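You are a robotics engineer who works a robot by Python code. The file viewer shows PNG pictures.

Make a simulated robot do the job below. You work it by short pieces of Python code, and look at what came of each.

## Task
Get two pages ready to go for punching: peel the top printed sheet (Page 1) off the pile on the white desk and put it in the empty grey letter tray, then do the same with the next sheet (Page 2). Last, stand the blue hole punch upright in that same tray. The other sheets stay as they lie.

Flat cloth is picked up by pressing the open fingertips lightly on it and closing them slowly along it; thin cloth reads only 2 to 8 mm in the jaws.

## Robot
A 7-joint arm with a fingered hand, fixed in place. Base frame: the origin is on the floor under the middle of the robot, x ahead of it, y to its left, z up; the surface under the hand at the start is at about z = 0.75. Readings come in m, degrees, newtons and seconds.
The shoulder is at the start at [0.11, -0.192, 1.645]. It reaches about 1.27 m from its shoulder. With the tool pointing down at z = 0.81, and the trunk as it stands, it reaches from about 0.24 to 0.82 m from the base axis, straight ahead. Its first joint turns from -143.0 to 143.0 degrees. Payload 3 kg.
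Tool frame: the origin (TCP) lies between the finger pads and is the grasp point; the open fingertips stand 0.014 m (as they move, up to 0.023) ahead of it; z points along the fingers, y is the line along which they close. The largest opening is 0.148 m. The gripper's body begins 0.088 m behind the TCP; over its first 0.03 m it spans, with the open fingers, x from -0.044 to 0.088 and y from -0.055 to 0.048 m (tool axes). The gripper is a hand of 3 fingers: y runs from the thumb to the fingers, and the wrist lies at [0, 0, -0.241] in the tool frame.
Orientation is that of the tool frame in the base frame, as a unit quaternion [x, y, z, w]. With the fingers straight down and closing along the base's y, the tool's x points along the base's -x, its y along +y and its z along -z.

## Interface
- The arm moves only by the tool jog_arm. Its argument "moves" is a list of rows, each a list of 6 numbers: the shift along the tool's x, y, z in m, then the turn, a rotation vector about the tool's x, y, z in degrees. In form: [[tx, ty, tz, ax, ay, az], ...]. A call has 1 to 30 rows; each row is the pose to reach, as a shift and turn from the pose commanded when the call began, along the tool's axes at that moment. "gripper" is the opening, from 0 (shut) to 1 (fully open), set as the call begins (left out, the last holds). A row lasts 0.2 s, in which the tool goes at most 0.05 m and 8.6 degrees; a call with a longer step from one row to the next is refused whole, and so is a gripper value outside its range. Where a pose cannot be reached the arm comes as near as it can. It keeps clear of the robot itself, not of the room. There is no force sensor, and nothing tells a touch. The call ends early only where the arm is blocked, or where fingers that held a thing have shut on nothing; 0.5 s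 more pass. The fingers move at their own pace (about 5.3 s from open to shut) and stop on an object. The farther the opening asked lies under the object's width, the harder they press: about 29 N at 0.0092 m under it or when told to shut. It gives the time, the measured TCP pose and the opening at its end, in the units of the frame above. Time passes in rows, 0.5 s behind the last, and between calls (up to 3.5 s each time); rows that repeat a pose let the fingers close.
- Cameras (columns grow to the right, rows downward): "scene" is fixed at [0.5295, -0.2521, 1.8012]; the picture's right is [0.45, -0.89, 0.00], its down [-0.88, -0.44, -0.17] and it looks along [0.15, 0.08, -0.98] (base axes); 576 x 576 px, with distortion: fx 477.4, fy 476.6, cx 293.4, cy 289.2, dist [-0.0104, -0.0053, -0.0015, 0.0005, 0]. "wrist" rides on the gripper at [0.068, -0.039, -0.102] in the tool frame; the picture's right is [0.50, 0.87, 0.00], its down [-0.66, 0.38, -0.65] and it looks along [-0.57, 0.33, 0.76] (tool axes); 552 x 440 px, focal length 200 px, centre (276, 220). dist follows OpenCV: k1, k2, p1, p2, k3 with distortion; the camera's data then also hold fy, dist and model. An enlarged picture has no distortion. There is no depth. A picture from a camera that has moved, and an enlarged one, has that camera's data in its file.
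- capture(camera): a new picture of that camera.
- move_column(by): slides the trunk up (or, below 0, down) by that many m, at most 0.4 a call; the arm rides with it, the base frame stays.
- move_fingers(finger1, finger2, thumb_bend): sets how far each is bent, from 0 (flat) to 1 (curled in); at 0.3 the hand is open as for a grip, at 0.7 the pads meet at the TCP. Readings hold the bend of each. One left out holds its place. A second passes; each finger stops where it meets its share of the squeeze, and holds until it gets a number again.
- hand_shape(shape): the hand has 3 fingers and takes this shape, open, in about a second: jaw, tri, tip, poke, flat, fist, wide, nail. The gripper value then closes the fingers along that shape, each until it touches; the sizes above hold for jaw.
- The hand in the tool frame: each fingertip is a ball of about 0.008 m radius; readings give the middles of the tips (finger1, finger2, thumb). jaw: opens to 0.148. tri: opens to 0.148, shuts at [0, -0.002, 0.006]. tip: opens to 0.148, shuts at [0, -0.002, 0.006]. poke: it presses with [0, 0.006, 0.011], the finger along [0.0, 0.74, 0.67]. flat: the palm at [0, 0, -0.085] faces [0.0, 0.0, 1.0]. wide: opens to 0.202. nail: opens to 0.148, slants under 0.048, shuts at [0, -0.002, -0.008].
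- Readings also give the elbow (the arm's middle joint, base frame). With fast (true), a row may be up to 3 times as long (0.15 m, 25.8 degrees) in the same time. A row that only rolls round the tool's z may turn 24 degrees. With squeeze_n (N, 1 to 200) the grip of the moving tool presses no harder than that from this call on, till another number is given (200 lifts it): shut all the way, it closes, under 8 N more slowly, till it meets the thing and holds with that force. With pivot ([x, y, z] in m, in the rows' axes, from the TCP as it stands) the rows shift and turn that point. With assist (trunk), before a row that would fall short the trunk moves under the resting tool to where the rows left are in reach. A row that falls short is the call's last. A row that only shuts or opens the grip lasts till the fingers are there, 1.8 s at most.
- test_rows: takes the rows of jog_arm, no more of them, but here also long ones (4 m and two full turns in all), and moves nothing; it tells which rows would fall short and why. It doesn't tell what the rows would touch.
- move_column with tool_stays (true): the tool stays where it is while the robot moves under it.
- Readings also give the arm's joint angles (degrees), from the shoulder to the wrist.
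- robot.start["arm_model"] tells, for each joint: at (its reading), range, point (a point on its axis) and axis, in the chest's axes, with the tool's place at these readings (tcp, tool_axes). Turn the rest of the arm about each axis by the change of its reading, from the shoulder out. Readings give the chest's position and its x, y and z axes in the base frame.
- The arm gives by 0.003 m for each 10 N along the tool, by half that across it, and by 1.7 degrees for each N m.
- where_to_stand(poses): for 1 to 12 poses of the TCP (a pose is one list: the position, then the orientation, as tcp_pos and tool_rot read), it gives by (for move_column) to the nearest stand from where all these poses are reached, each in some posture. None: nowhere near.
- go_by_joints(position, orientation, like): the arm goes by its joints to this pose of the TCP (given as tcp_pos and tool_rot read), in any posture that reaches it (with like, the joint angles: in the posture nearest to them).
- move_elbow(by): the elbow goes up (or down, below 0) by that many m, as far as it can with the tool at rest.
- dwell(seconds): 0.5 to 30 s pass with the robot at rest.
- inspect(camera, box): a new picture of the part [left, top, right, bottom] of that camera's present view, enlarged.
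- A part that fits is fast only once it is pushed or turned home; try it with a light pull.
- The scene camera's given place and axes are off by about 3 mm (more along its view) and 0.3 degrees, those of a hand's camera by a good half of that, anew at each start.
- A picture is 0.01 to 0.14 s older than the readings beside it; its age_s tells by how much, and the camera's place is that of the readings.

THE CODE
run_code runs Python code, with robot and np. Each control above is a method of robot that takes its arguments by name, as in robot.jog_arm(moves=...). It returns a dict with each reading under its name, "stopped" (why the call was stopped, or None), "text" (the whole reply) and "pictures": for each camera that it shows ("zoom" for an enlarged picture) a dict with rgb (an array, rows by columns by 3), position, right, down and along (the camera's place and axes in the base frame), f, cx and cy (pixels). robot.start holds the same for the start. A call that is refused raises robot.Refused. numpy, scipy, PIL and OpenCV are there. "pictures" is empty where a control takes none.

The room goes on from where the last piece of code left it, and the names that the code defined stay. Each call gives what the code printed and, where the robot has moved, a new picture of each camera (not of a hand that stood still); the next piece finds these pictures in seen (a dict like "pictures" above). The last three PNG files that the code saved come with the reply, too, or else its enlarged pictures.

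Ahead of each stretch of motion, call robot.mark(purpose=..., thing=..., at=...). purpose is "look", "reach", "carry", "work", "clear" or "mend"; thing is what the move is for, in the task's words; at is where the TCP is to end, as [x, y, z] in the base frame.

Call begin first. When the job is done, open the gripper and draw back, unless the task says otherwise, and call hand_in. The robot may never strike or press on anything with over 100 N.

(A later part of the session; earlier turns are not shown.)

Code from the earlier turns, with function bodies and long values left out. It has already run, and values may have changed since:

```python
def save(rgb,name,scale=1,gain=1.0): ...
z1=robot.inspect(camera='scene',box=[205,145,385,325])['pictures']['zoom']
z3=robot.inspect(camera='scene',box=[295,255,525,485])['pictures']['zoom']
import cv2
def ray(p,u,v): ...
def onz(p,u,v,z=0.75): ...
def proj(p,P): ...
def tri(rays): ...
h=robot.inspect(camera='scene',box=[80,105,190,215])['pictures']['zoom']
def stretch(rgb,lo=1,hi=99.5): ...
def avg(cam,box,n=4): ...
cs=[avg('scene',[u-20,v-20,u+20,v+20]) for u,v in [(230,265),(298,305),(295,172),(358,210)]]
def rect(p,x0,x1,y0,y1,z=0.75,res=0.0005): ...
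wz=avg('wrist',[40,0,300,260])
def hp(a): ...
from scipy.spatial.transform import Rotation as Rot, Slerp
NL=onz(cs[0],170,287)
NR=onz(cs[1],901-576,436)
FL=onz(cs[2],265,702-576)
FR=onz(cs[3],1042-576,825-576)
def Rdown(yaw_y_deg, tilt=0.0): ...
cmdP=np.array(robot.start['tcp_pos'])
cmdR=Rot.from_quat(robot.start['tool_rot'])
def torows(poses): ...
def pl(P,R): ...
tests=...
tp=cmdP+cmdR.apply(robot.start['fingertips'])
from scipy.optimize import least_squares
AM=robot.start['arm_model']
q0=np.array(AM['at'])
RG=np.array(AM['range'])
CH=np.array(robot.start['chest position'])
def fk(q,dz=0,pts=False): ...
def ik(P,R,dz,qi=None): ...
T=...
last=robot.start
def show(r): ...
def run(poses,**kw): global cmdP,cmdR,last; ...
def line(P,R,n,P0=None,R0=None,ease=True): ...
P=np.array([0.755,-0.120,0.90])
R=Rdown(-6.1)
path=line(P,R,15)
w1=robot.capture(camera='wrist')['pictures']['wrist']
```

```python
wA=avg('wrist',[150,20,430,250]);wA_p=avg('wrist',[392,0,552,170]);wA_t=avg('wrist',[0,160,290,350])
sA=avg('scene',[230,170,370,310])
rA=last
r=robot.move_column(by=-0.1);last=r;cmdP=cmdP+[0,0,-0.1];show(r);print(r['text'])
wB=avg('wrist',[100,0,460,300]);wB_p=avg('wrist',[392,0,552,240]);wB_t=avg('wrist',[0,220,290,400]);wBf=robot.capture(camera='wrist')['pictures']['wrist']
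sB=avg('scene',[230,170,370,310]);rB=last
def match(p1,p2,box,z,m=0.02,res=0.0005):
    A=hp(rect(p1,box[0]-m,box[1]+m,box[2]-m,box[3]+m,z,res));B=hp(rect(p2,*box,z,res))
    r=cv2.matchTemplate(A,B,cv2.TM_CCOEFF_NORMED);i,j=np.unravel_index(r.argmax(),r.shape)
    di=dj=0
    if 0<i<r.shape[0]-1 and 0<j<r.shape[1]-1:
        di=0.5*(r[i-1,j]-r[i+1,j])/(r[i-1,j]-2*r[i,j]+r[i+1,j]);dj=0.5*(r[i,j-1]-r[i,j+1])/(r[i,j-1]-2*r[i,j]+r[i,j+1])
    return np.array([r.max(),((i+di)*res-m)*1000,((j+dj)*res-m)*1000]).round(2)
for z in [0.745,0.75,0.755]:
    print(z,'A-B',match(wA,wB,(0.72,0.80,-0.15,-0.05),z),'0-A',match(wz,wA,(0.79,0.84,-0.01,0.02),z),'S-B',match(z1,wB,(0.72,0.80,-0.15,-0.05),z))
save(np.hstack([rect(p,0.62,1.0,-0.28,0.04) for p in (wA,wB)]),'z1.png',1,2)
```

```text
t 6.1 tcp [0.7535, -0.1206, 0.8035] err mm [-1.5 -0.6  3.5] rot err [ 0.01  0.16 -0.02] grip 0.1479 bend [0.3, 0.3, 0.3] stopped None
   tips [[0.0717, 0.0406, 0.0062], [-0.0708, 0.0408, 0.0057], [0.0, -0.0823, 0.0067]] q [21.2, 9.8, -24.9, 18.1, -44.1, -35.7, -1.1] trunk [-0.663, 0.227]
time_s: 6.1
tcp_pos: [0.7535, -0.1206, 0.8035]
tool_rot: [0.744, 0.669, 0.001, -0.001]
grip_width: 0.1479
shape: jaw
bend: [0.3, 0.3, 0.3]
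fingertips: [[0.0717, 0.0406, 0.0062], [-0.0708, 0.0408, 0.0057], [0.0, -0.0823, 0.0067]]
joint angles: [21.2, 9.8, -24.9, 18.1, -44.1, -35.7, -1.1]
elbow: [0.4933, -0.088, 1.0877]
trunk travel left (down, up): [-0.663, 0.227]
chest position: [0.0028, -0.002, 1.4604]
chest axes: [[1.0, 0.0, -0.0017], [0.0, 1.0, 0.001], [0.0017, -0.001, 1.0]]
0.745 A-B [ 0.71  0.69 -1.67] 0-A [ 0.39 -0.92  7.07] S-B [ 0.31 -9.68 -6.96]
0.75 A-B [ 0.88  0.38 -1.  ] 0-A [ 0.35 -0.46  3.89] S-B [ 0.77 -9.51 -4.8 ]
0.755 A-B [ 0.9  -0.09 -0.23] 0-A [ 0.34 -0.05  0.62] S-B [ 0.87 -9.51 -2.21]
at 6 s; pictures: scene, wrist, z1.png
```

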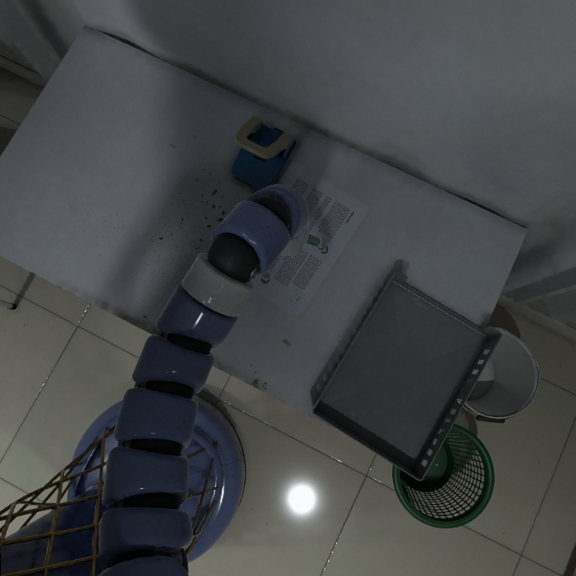

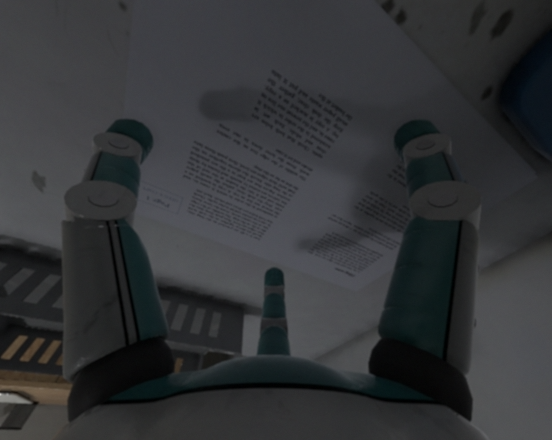

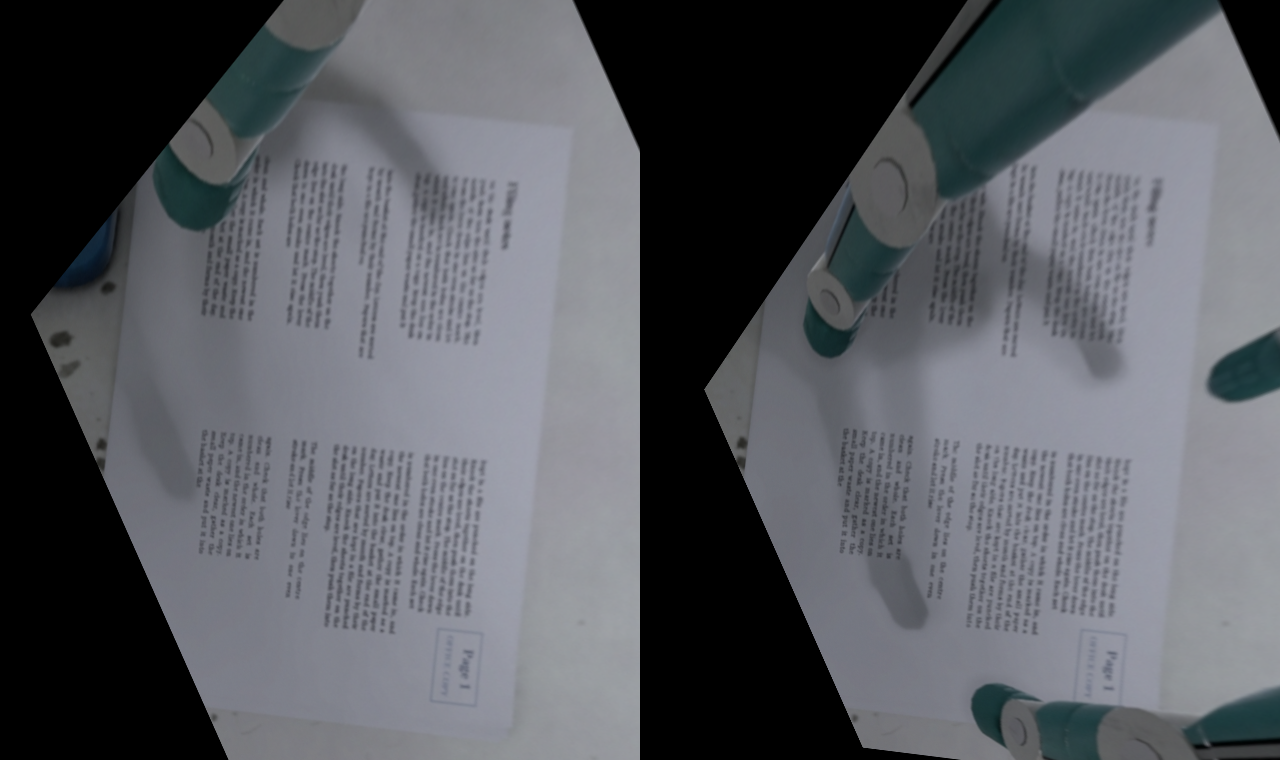

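```python
# page frame: s along the long side from the near edge, t to the left from the centre line
crn=np.array([[0,0.105],[0,-0.105],[0.297,0.105],[0.297,-0.105]])
Hps=cv2.getPerspectiveTransform(crn.astype(np.float32)*1000,np.array([NL,NR,FL,FR])[:,:2].astype(np.float32)*1000)
def page_img(p,mapper,s0,s1,t0,t1,res=0.0004):
    Sg,Tg=np.meshgrid(np.arange(s0,s1-1e-9,res),np.arange(t0,t1-1e-9,res),indexing='ij')
    q=mapper(Sg,Tg)-p['position'];zz=q@p['along']
    u=p['cx']+p['f']*(q@p['right'])/zz;v=p['cy']+p['f']*(q@p['down'])/zz
    return cv2.remap(np.asarray(p['rgb']).astype(np.float32),u.astype(np.float32),v.astype(np.float32),cv2.INTER_LINEAR)
def mscene(Sg,Tg,H=None):
    H=Hps if H is None else H
    w=np.stack([Sg*1000,Tg*1000,np.ones_like(Sg)],-1)@H.T
    return np.stack([w[...,0]/w[...,2]/1000,w[...,1]/w[...,2]/1000,np.full_like(Sg,0.75)],-1)
def fitpage(p,O,Rp,ref=None,msc=mscene,verbose=True):
    ref=z1 if ref is None else ref
    for it in range(2):
        mp=lambda Sg,Tg:O+Sg[...,None]*Rp.apply([1,0,0])+Tg[...,None]*Rp.apply([0,1,0])
        obs=[]
        for s in np.arange(0.03,0.27,0.02):
            for t in np.arange(-0.08,0.07,0.02):
                hw=0.014;m=0.006
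                A=hp(page_img(ref,msc,s-hw,s+hw,t-hw,t+hw));B=hp(page_img(p,mp,s-hw-m,s+hw+m,t-hw-m,t+hw+m))
                if A.std()<1.5: continue
                r=cv2.matchTemplate(B,A,cv2.TM_CCOEFF_NORMED);i,j=np.unravel_index(r.argmax(),r.shape)
                if r.max()<0.7 or not(0<i<r.shape[0]-1 and 0<j<r.shape[1]-1): continue
                di=0.5*(r[i-1,j]-r[i+1,j])/(r[i-1,j]-2*r[i,j]+r[i+1,j]);dj=0.5*(r[i,j-1]-r[i,j+1])/(r[i,j-1]-2*r[i,j]+r[i,j+1])
                obs.append([s,t,*proj(p,O+Rp.apply([s+(i+di)*0.0004-m,t+(j+dj)*0.0004-m,0]))])
        obs=np.array(obs)
        def f(x):
            Rr=Rot.from_rotvec(x[3:])*Rp
            return np.concatenate([proj(p,O+x[:3]+Rr.apply([o[0],o[1],0]))-o[2:] for o in obs])
        s_=least_squares(f,np.zeros(6),loss='soft_l1',f_scale=0.3,x_scale=0.001)
        O=O+s_.x[:3];Rp=Rot.from_rotvec(s_.x[3:])*Rp
    if verbose: print(len(obs),'med',np.median(abs(s_.fun)).round(2),'O',O,'at s=.1',O+Rp.apply([.1,0,0]),'rot',np.degrees(Rp.as_rotvec()).round(2))
    return O,Rp
O0=np.array([0.6505,-0.108,0.755]);Rp0=Rot.from_euler('z',-6.1,degrees=True)
fA=fitpage(wA,O0,Rp0);fB=fitpage(wB,O0,Rp0)
# fingers in the wrist picture
Rm=Rot.from_quat(rB['tool_rot']);tips=np.array(rB['tcp_pos'])+Rm.apply(rB['fingertips'])
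ims=[]
for box,t in zip([[385,105,470,190],[245,255,305,315],[80,105,165,190]],tips):
    p=avg('wrist',box,2);im=np.clip(p['rgb']*2.5,0,255).astype(np.uint8).copy()
    d=t-p['position'];d/=np.linalg.norm(d);e1=np.cross(d,[0,0,1]);e1/=np.linalg.norm(e1);e2=np.cross(d,e1)
    for a_ in np.linspace(0,6.28,40):
        cv2.circle(im,tuple(int(x) for x in proj(p,t+0.008*(np.cos(a_)*e1+np.sin(a_)*e2))),1,(255,0,0),-1)
    ims.append(im)
save(np.hstack(ims),'z1.png');save(wA_p['rgb'],'z2.png',2,3);save(wA_t['rgb'],'z3.png',2,2)
```

```text
75 med 0.04 O [ 0.6501 -0.1076  0.7537] at s=.1 [ 0.7495 -0.1186  0.7531] rot [-0.24  0.32 -6.35]
66 med 0.04 O [ 0.6502 -0.1077  0.7538] at s=.1 [ 0.7496 -0.119   0.7534] rot [-0.23  0.24 -6.48]
at 6 s; pictures: z1.png, z2.png, z3.png
```

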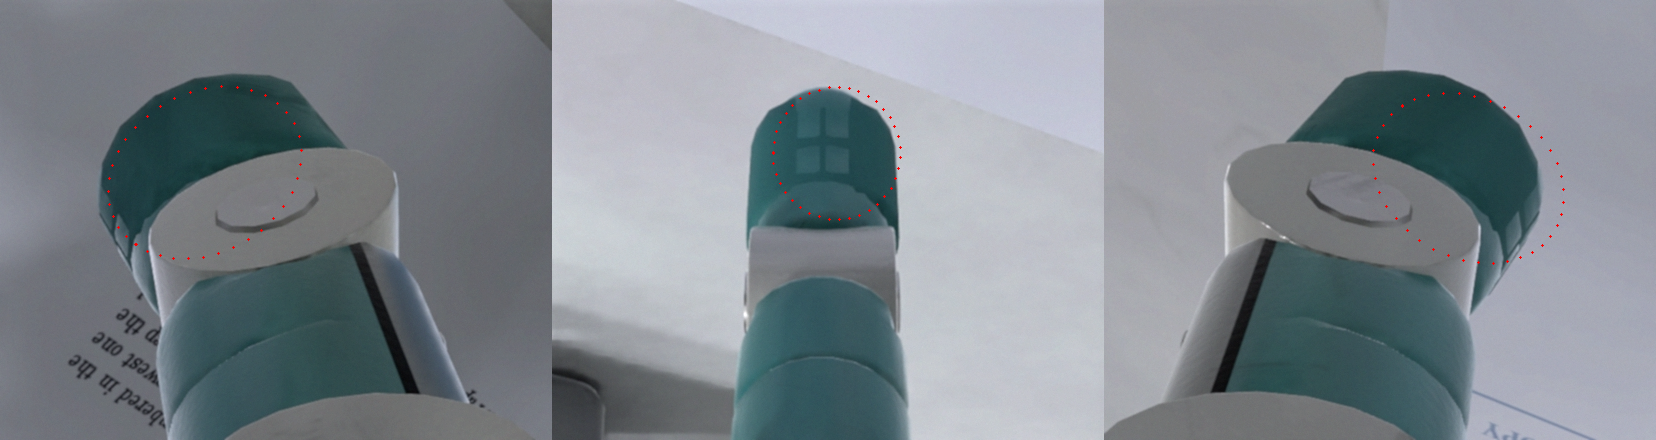

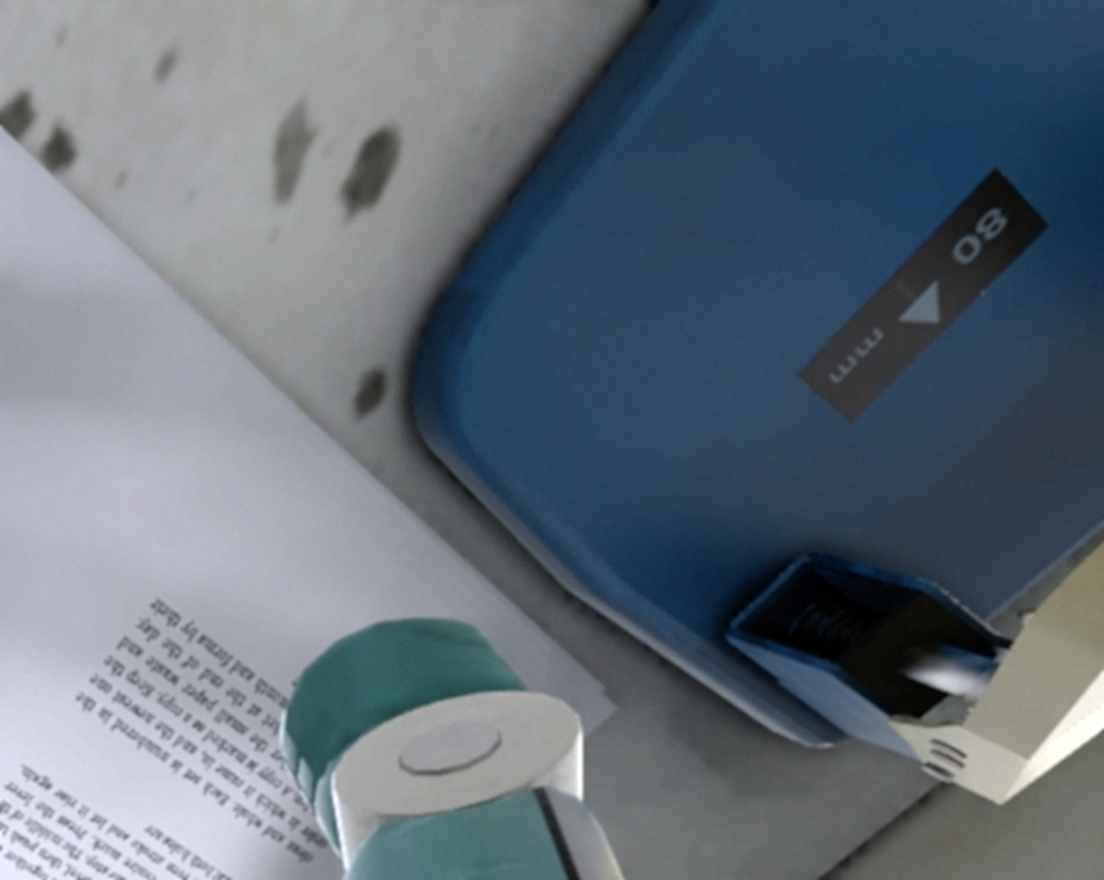

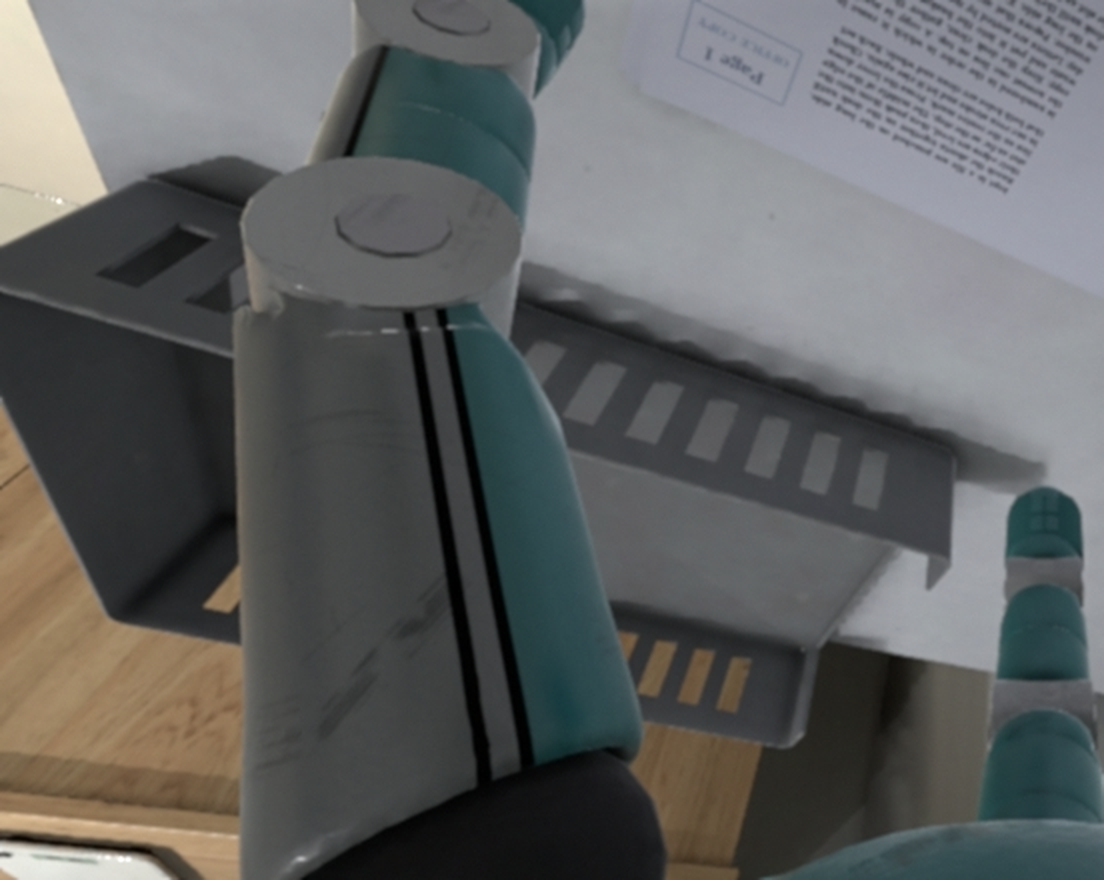

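```python
cmdP=np.array(last['tcp_pos'])
r=run(line([0.7525,-0.1195,0.7675],cmdR,6))
wC=avg('wrist',[100,0,460,300]);fC=fitpage(wC,*fB)
def tipsview(name='z1.png'):
    ims=[np.clip(avg('wrist',box,2)['rgb']*2.5,0,255) for box in [[355,85,470,190],[235,235,315,305],[80,85,195,190]]]
    save(np.hstack(ims),name)
tipsview()
```

```text
t 7.6 tcp [0.7526, -0.1194, 0.7654] err mm [ 0.1  0.1 -2.1] rot err [ 0.01  0.16 -0.02] grip 0.1479 bend [0.3, 0.3, 0.3] stopped None
   tips [[0.0717, 0.0406, 0.0062], [-0.0708, 0.0408, 0.0057], [0.0, -0.0823, 0.0067]] q [22.8, 9.6, -24.0, 16.6, -41.8, -34.0, 1.0] trunk [-0.663, 0.227]
47 med 0.04 O [ 0.6505 -0.1063  0.7537] at s=.1 [ 0.7499 -0.1174  0.7534] rot [-0.07  0.21 -6.42]
at 8 s; pictures: scene, wrist, z1.png
```

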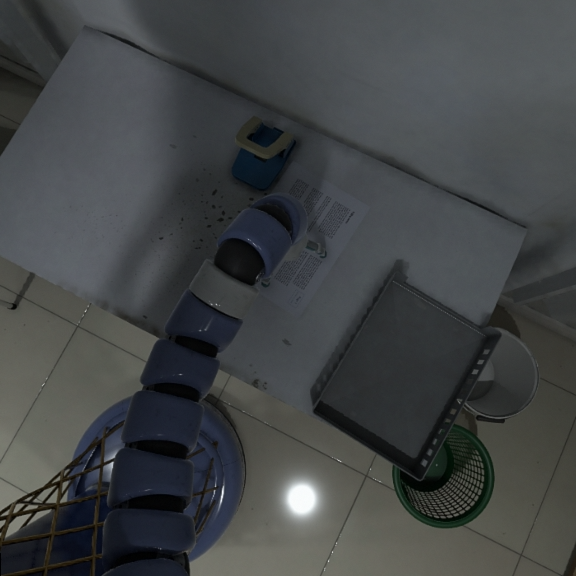

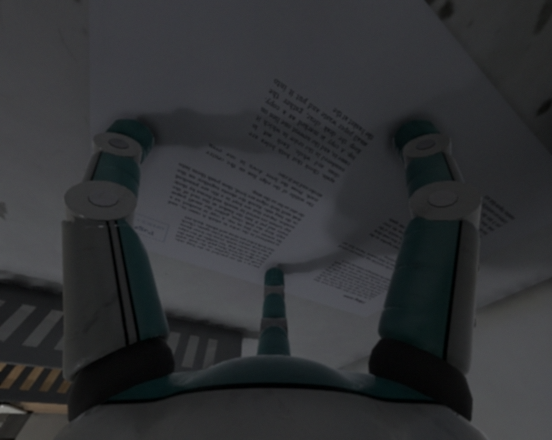

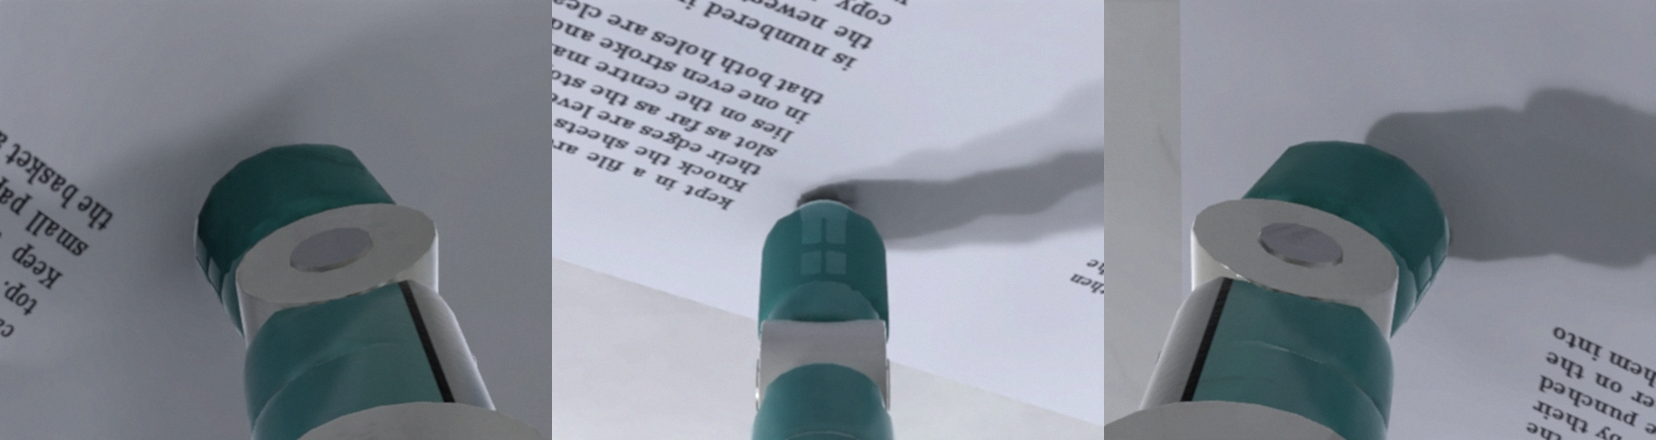

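```python
cmdP=np.array(last['tcp_pos'])
r=run(line(cmdP+[0,0,-0.0025],cmdR,2))
wD=avg('wrist',[100,0,460,300]);fD=fitpage(wD,*fB)
tipsview()
```

```text
t 8.2 tcp [0.7526, -0.119, 0.7651] err mm [0.  0.4 2.2] rot err [ 0.01  0.16 -0.02] grip 0.1479 bend [0.3, 0.3, 0.3] stopped None
   tips [[0.0717, 0.0406, 0.0062], [-0.0708, 0.0408, 0.0057], [0.0, -0.0823, 0.0067]] q [22.9, 9.6, -24.0, 16.5, -41.6, -33.9, 1.2] trunk [-0.663, 0.227]
47 med 0.04 O [ 0.6511 -0.1073  0.754 ] at s=.1 [ 0.7505 -0.1186  0.7537] rot [-0.14  0.22 -6.54]
at 8 s; pictures: scene, wrist, z1.png
```

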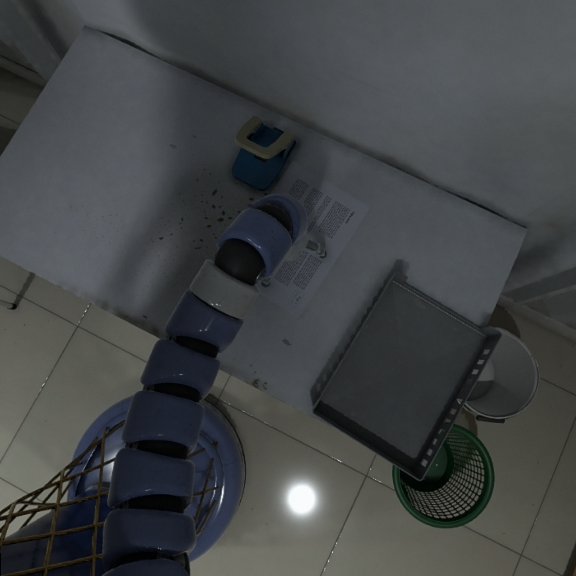

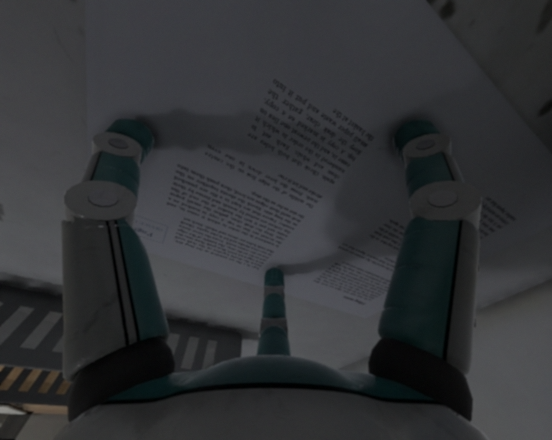

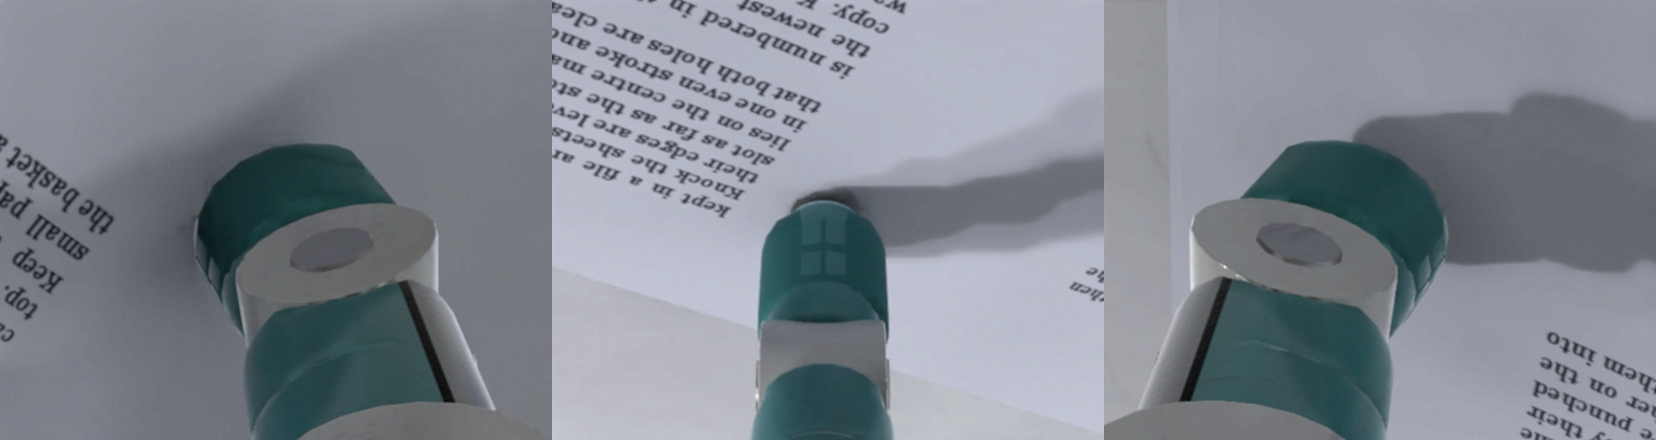

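```python
U=Rot.from_euler('z',-6.3,degrees=True).apply([1,0,0])
robot.mark(purpose='work',thing='top printed sheet (Page 1)',at=list(map(float,cmdP+0.037*U)))
r=run(line(cmdP+0.005*U,cmdR,4,ease=False),gripper=0.865)
wE=avg('wrist',[60,0,500,350]);save(wE['rgb'],'z1.png',2,2.2)
sE=avg('scene',[225,165,385,325]);save(sE['rgb'],'z2.png',1.6,2)
```

```text
t 9.6 tcp [0.7575, -0.1205, 0.7664] err mm [-0.1 -0.6  3.5] rot err [0.01 0.16 0.06] grip 0.0894 bend [0.51, 0.51, 0.4] stopped None
   tips [[0.0373, 0.0218, 0.0071], [-0.0369, 0.0216, 0.0066], [0.0003, -0.0541, 0.0078]] q [23.5, 10.0, -23.9, 16.1, -40.7, -33.8, 1.9] trunk [-0.663, 0.227]
at 10 s; pictures: scene, wrist, z1.png, z2.png
```

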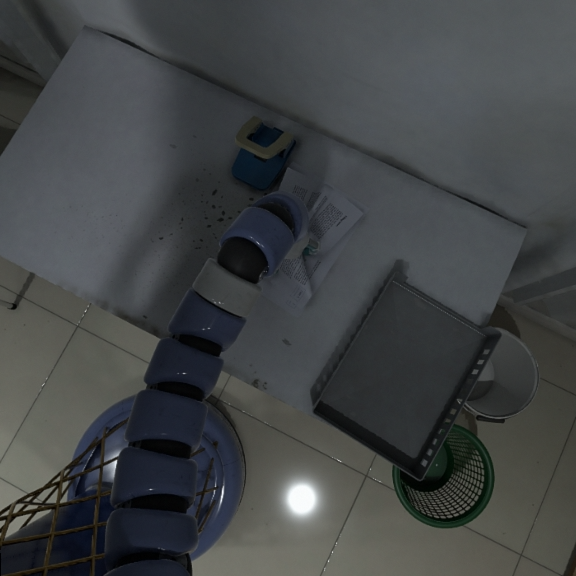

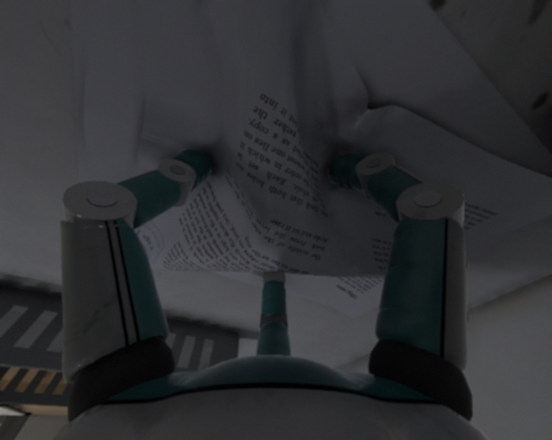

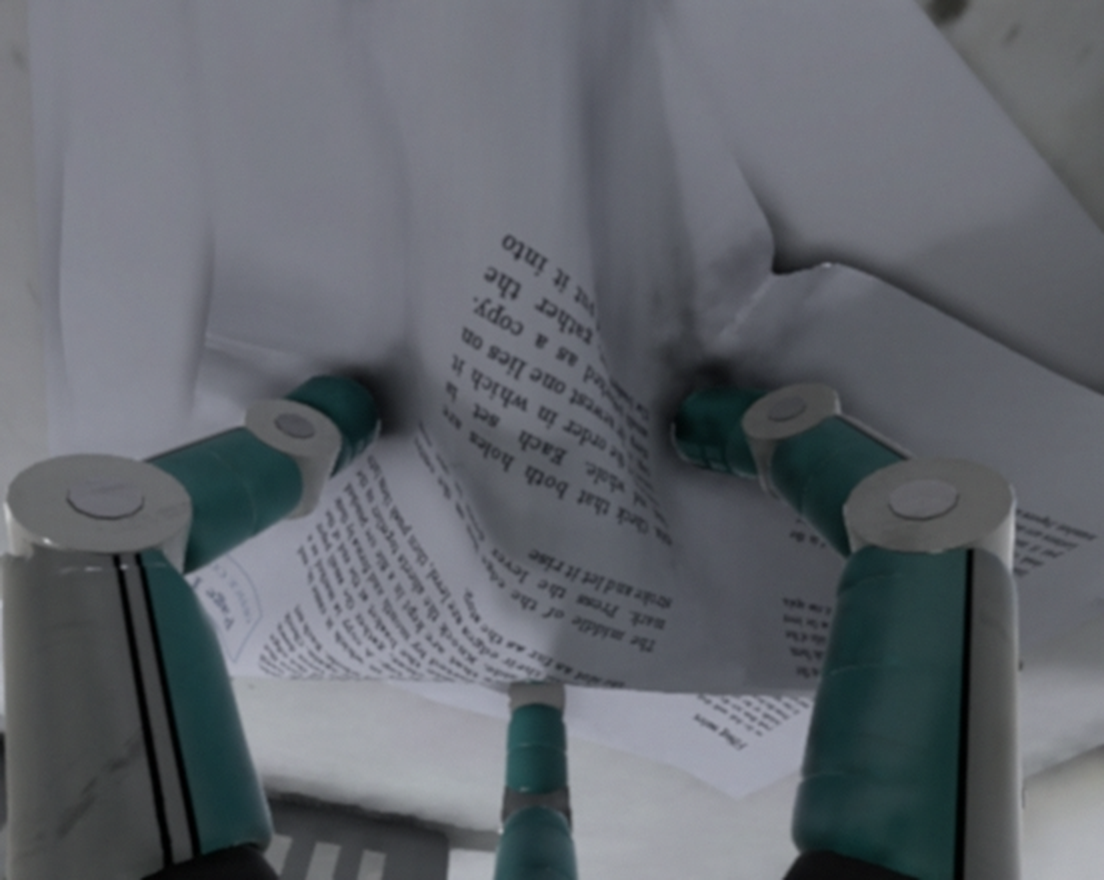

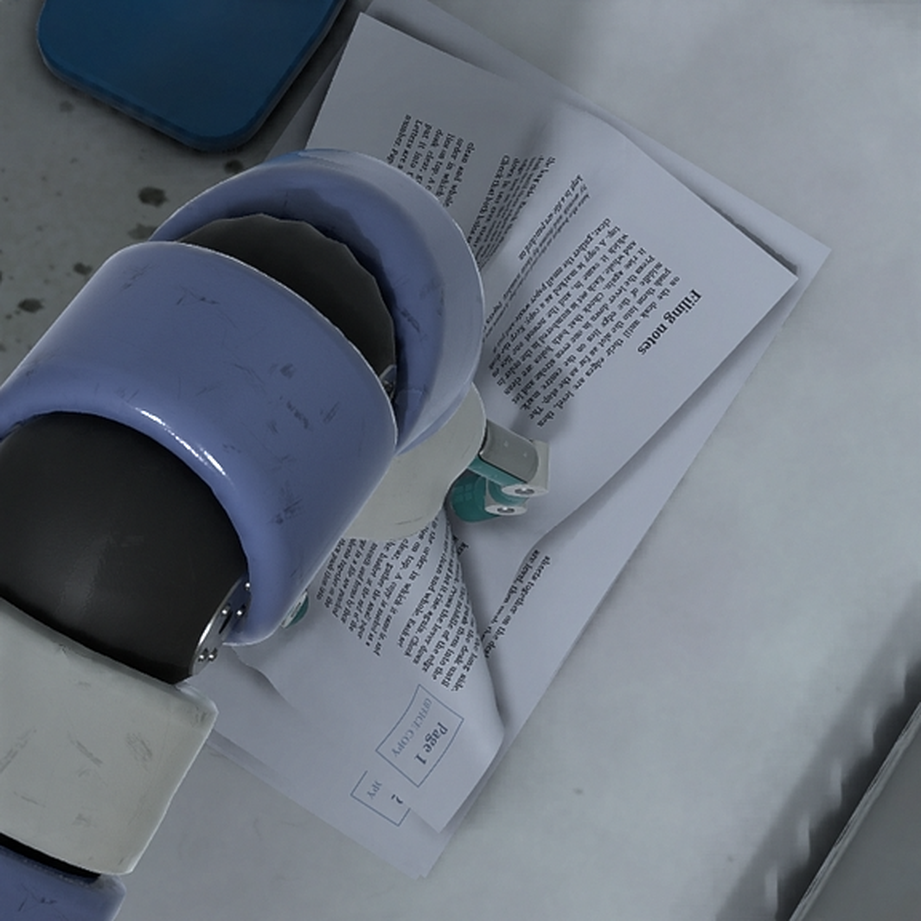

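```python
print(last['text'])
def overlay(name='z1.png',box=[100,60,450,340],r=None):
    r=last if r is None else r
    p=avg('wrist',box,2);im=np.clip(p['rgb']*2.3,0,255).astype(np.uint8);im=cv2.resize(im,None,fx=2,fy=2,interpolation=cv2.INTER_CUBIC)
    for t in np.array(r['tcp_pos'])+Rot.from_quat(r['tool_rot']).apply(r['fingertips']):
        d=t-p['position'];d/=np.linalg.norm(d);e1=np.cross(d,[0,0,1]);e1/=np.linalg.norm(e1);e2=np.cross(d,e1)
        for a_ in np.linspace(0,6.28,30):
            cv2.circle(im,tuple(int(x*2) for x in proj(p,t+0.008*(np.cos(a_)*e1+np.sin(a_)*e2))),1,(255,0,0),-1)
    save(im,name)
overlay()
# tray by triangulation (scene shifted to agree with the wrist camera)
def cs_(p):
    q=dict(p);q['position']=p['position']+np.array([-0.0095,-0.0025,-0.004]);return q
def cw_(p):
    q=dict(p);q['position']=p['position']+np.array([0,0,-0.002]);return q
for n,a_,b_ in [('FL top',(398,70),(948,560)),('FR top',(826,318),(790,746)),('NR top',(508,902),(108,620))]:
    print(n,tri([ray(cs_(z3),a_[0]/1.6,a_[1]/1.6),ray(cw_(wA_t),b_[0]/2,b_[1]/2)]))
save(rect(cs_(z3),0.40,0.86,-0.66,-0.28,0.753),'z2.png',1,2)
```

```text
time_s: 9.6
tcp_pos: [0.7575, -0.1205, 0.7664]
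tool_rot: [0.744, 0.668, 0.001, -0.001]
grip_width: 0.0894
shape: jaw
bend: [0.51, 0.51, 0.4]
fingertips: [[0.0373, 0.0218, 0.0071], [-0.0369, 0.0216, 0.0066], [0.0003, -0.0541, 0.0078]]
joint angles: [23.5, 10.0, -23.9, 16.1, -40.7, -33.8, 1.9]
elbow: [0.4954, -0.1021, 1.0743]
joints allow a turn about the tool's z of: [170.0, -180.0]
trunk travel left (down, up): [-0.663, 0.227]
chest position: [0.0012, -0.0015, 1.4604]
chest axes: [[1.0, 0.0, -0.0008], [0.0, 1.0, 0.0009], [0.0008, -0.0009, 1.0]]
FL top (array([ 0.8031, -0.3517,  0.8152]), [0.0017891192824811795, 0.0017891192824813003])
FR top (array([ 0.7834, -0.6044,  0.8138]), [0.0013731562936152228, 0.0013731562936152844])
NR top (array([ 0.4446, -0.5722,  0.8166]), [0.001999597912528083, 0.00199959791252823])
at 10 s; pictures: z1.png, z2.png
```

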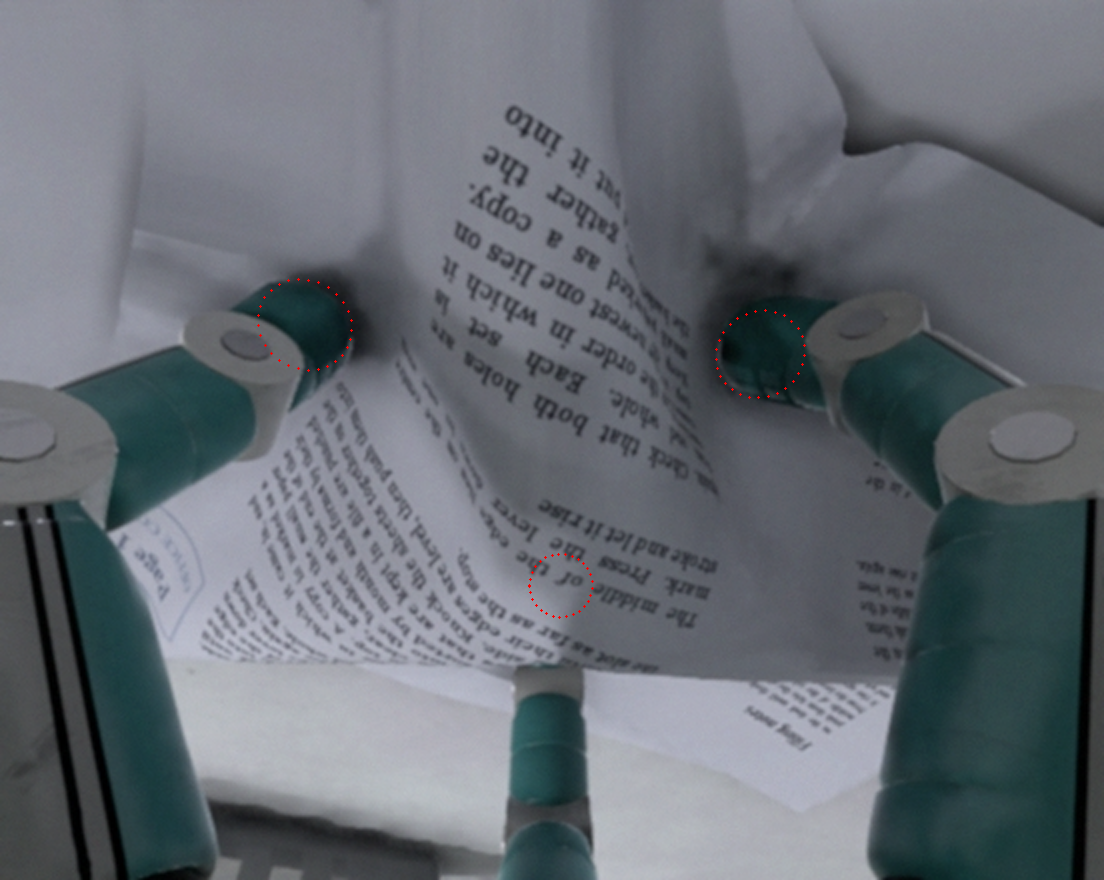

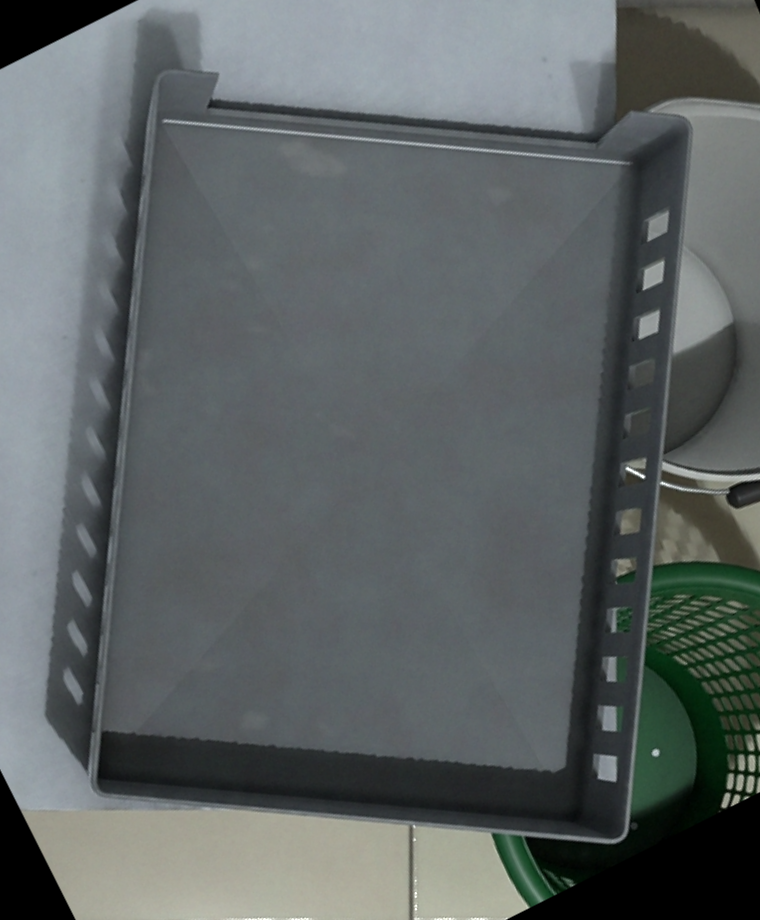

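```python
P=cmdP+[0,0,0.001]
r=run([(P,cmdR)]*4,gripper=0.0,squeeze_n=10)
overlay()
sE=avg('scene',[225,165,385,325]);save(sE['rgb'],'z2.png',1.6,2)
```

```text
t 11.5 tcp [0.757, -0.1199, 0.7641] err mm [-0.6  0.   0.2] rot err [-0.08  0.09  0.06] grip 0.039 bend [0.68, 0.68, 0.59] stopped None
   tips [[0.013, 0.0067, 0.0014], [-0.0141, 0.0077, 0.0012], [-0.0001, -0.0236, 0.0034]] q [23.4, 10.0, -23.9, 16.0, -40.8, -33.7, 2.0] trunk [-0.663, 0.227]
at 13 s; pictures: scene, wrist, z1.png, z2.png
```

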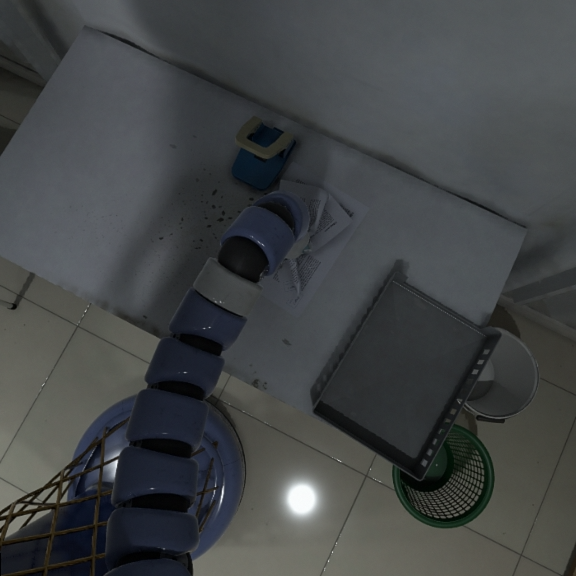

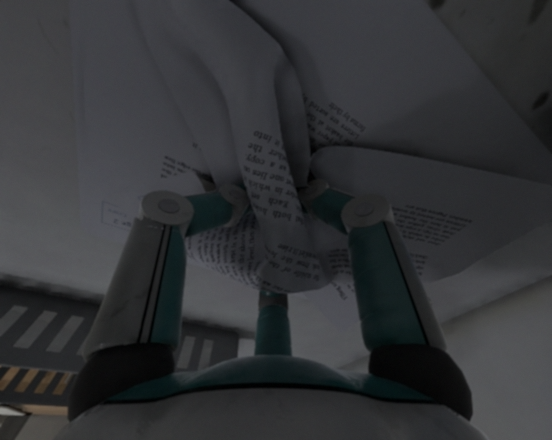

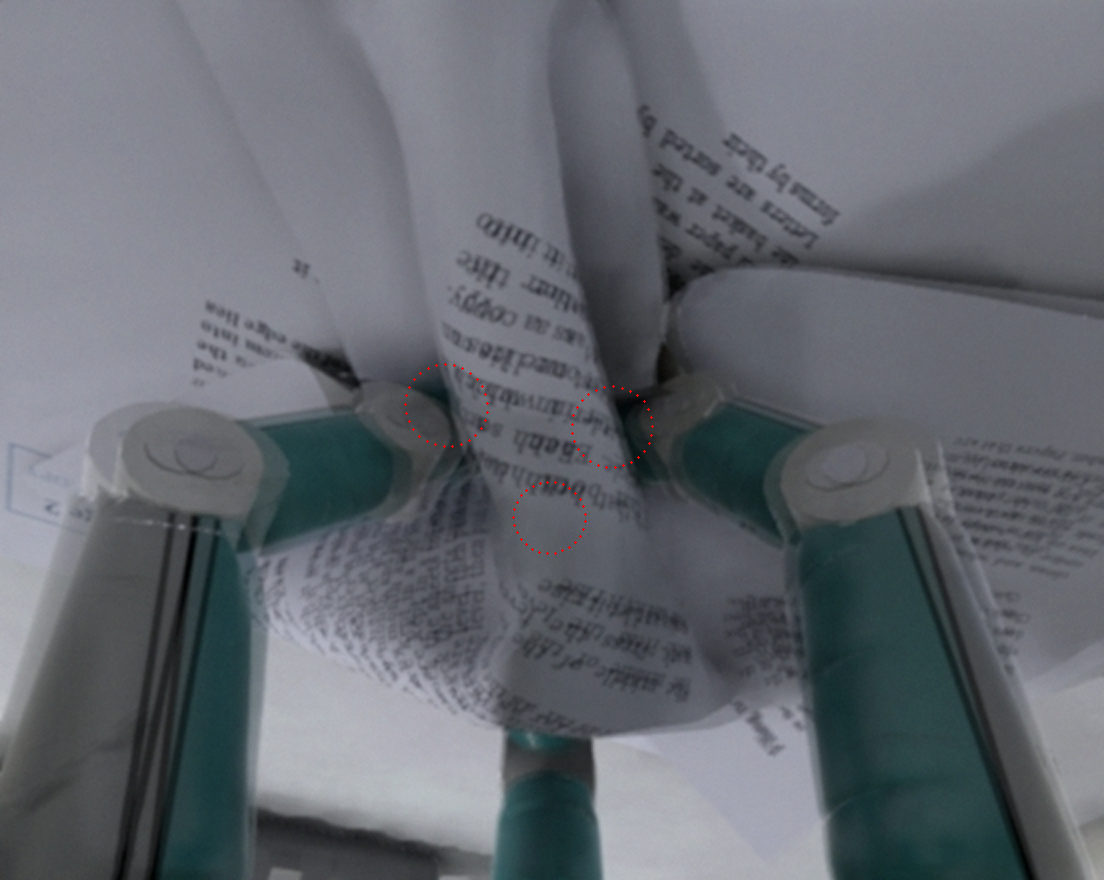

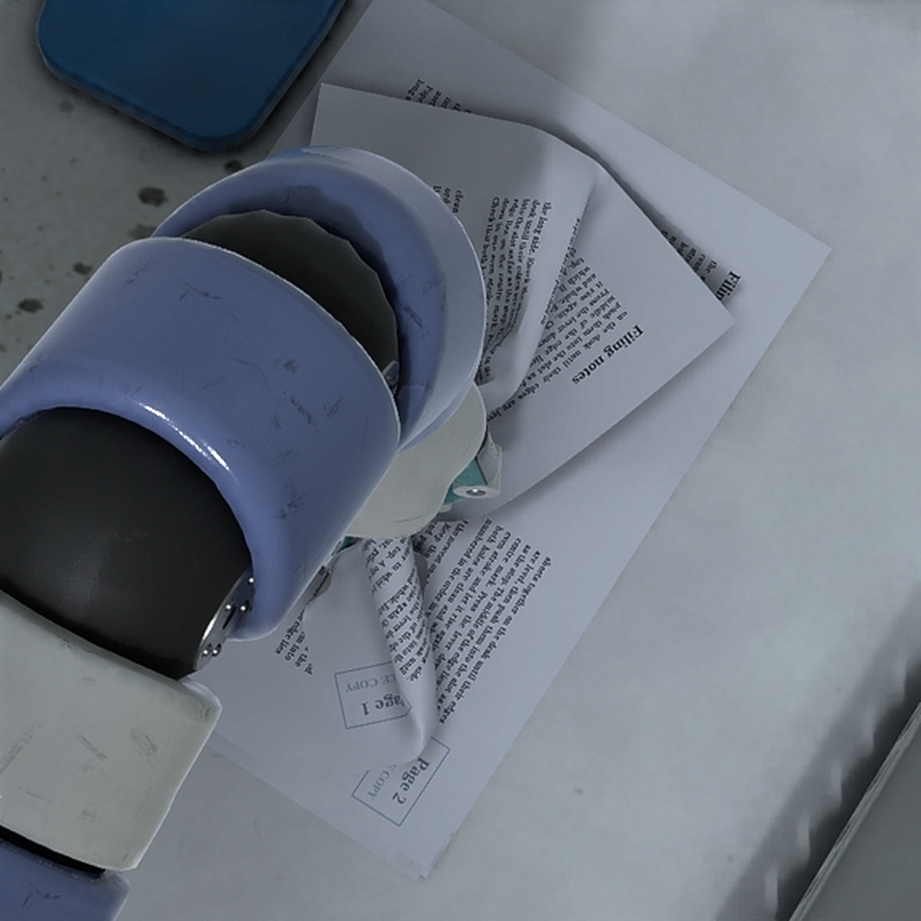

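```python
def curve(pts,R,n,ease=True):
    # Bezier from the present commanded pose through the control points
    from math import comb
    C=[cmdP]+[np.array(p,float) for p in pts];k=len(C)-1
    sl=Slerp([0,1],Rot.concatenate([cmdR,R]));out=[]
    for i in range(1,n+1):
        t=i/n
        if ease: t=min(1,0.4*t+0.6*(3*t*t-2*t**3))
        out.append((sum(comb(k,j)*t**j*(1-t)**(k-j)*C[j] for j in range(k+1)),sl(t)))
    return out
robot.mark(purpose='carry',thing='top printed sheet (Page 1)',at=[0.582,-0.459,0.775])
path=curve([cmdP+[0,0,0.05],cmdP+[0,0,0.12],[0.715,-0.175,0.92]],cmdR,11)
print(robot.test_rows(moves=torows(path))['text'])
r=run(path)
save(robot.capture(camera='wrist')['pictures']['wrist']['rgb'],'z1.png',2,2)
sE=avg('scene',[205,145,425,365],1);save(sE['rgb'],'z2.png',1.6,2)
```

```text
every row is in reach
fingertips at the last pose, as now bent (base frame): [[0.72, -0.167, 0.919], [0.718, -0.184, 0.917], [0.701, -0.173, 0.917]]
t 15.9 tcp [0.7156, -0.1742, 0.9193] err mm [ 0.6  0.8 -0.7] rot err [-0.07  0.25 -0.02] grip 0.0139 bend [0.71, 0.71, 0.66] stopped None
   tips [[0.0065, 0.0014, 0.003], [-0.0074, 0.0028, 0.0027], [-0.0006, -0.01, 0.0018]] q [21.8, 9.1, -32.7, 23.3, -66.9, -39.5, -19.1] trunk [-0.663, 0.227]
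at 16 s; pictures: scene, wrist, z1.png, z2.png
```

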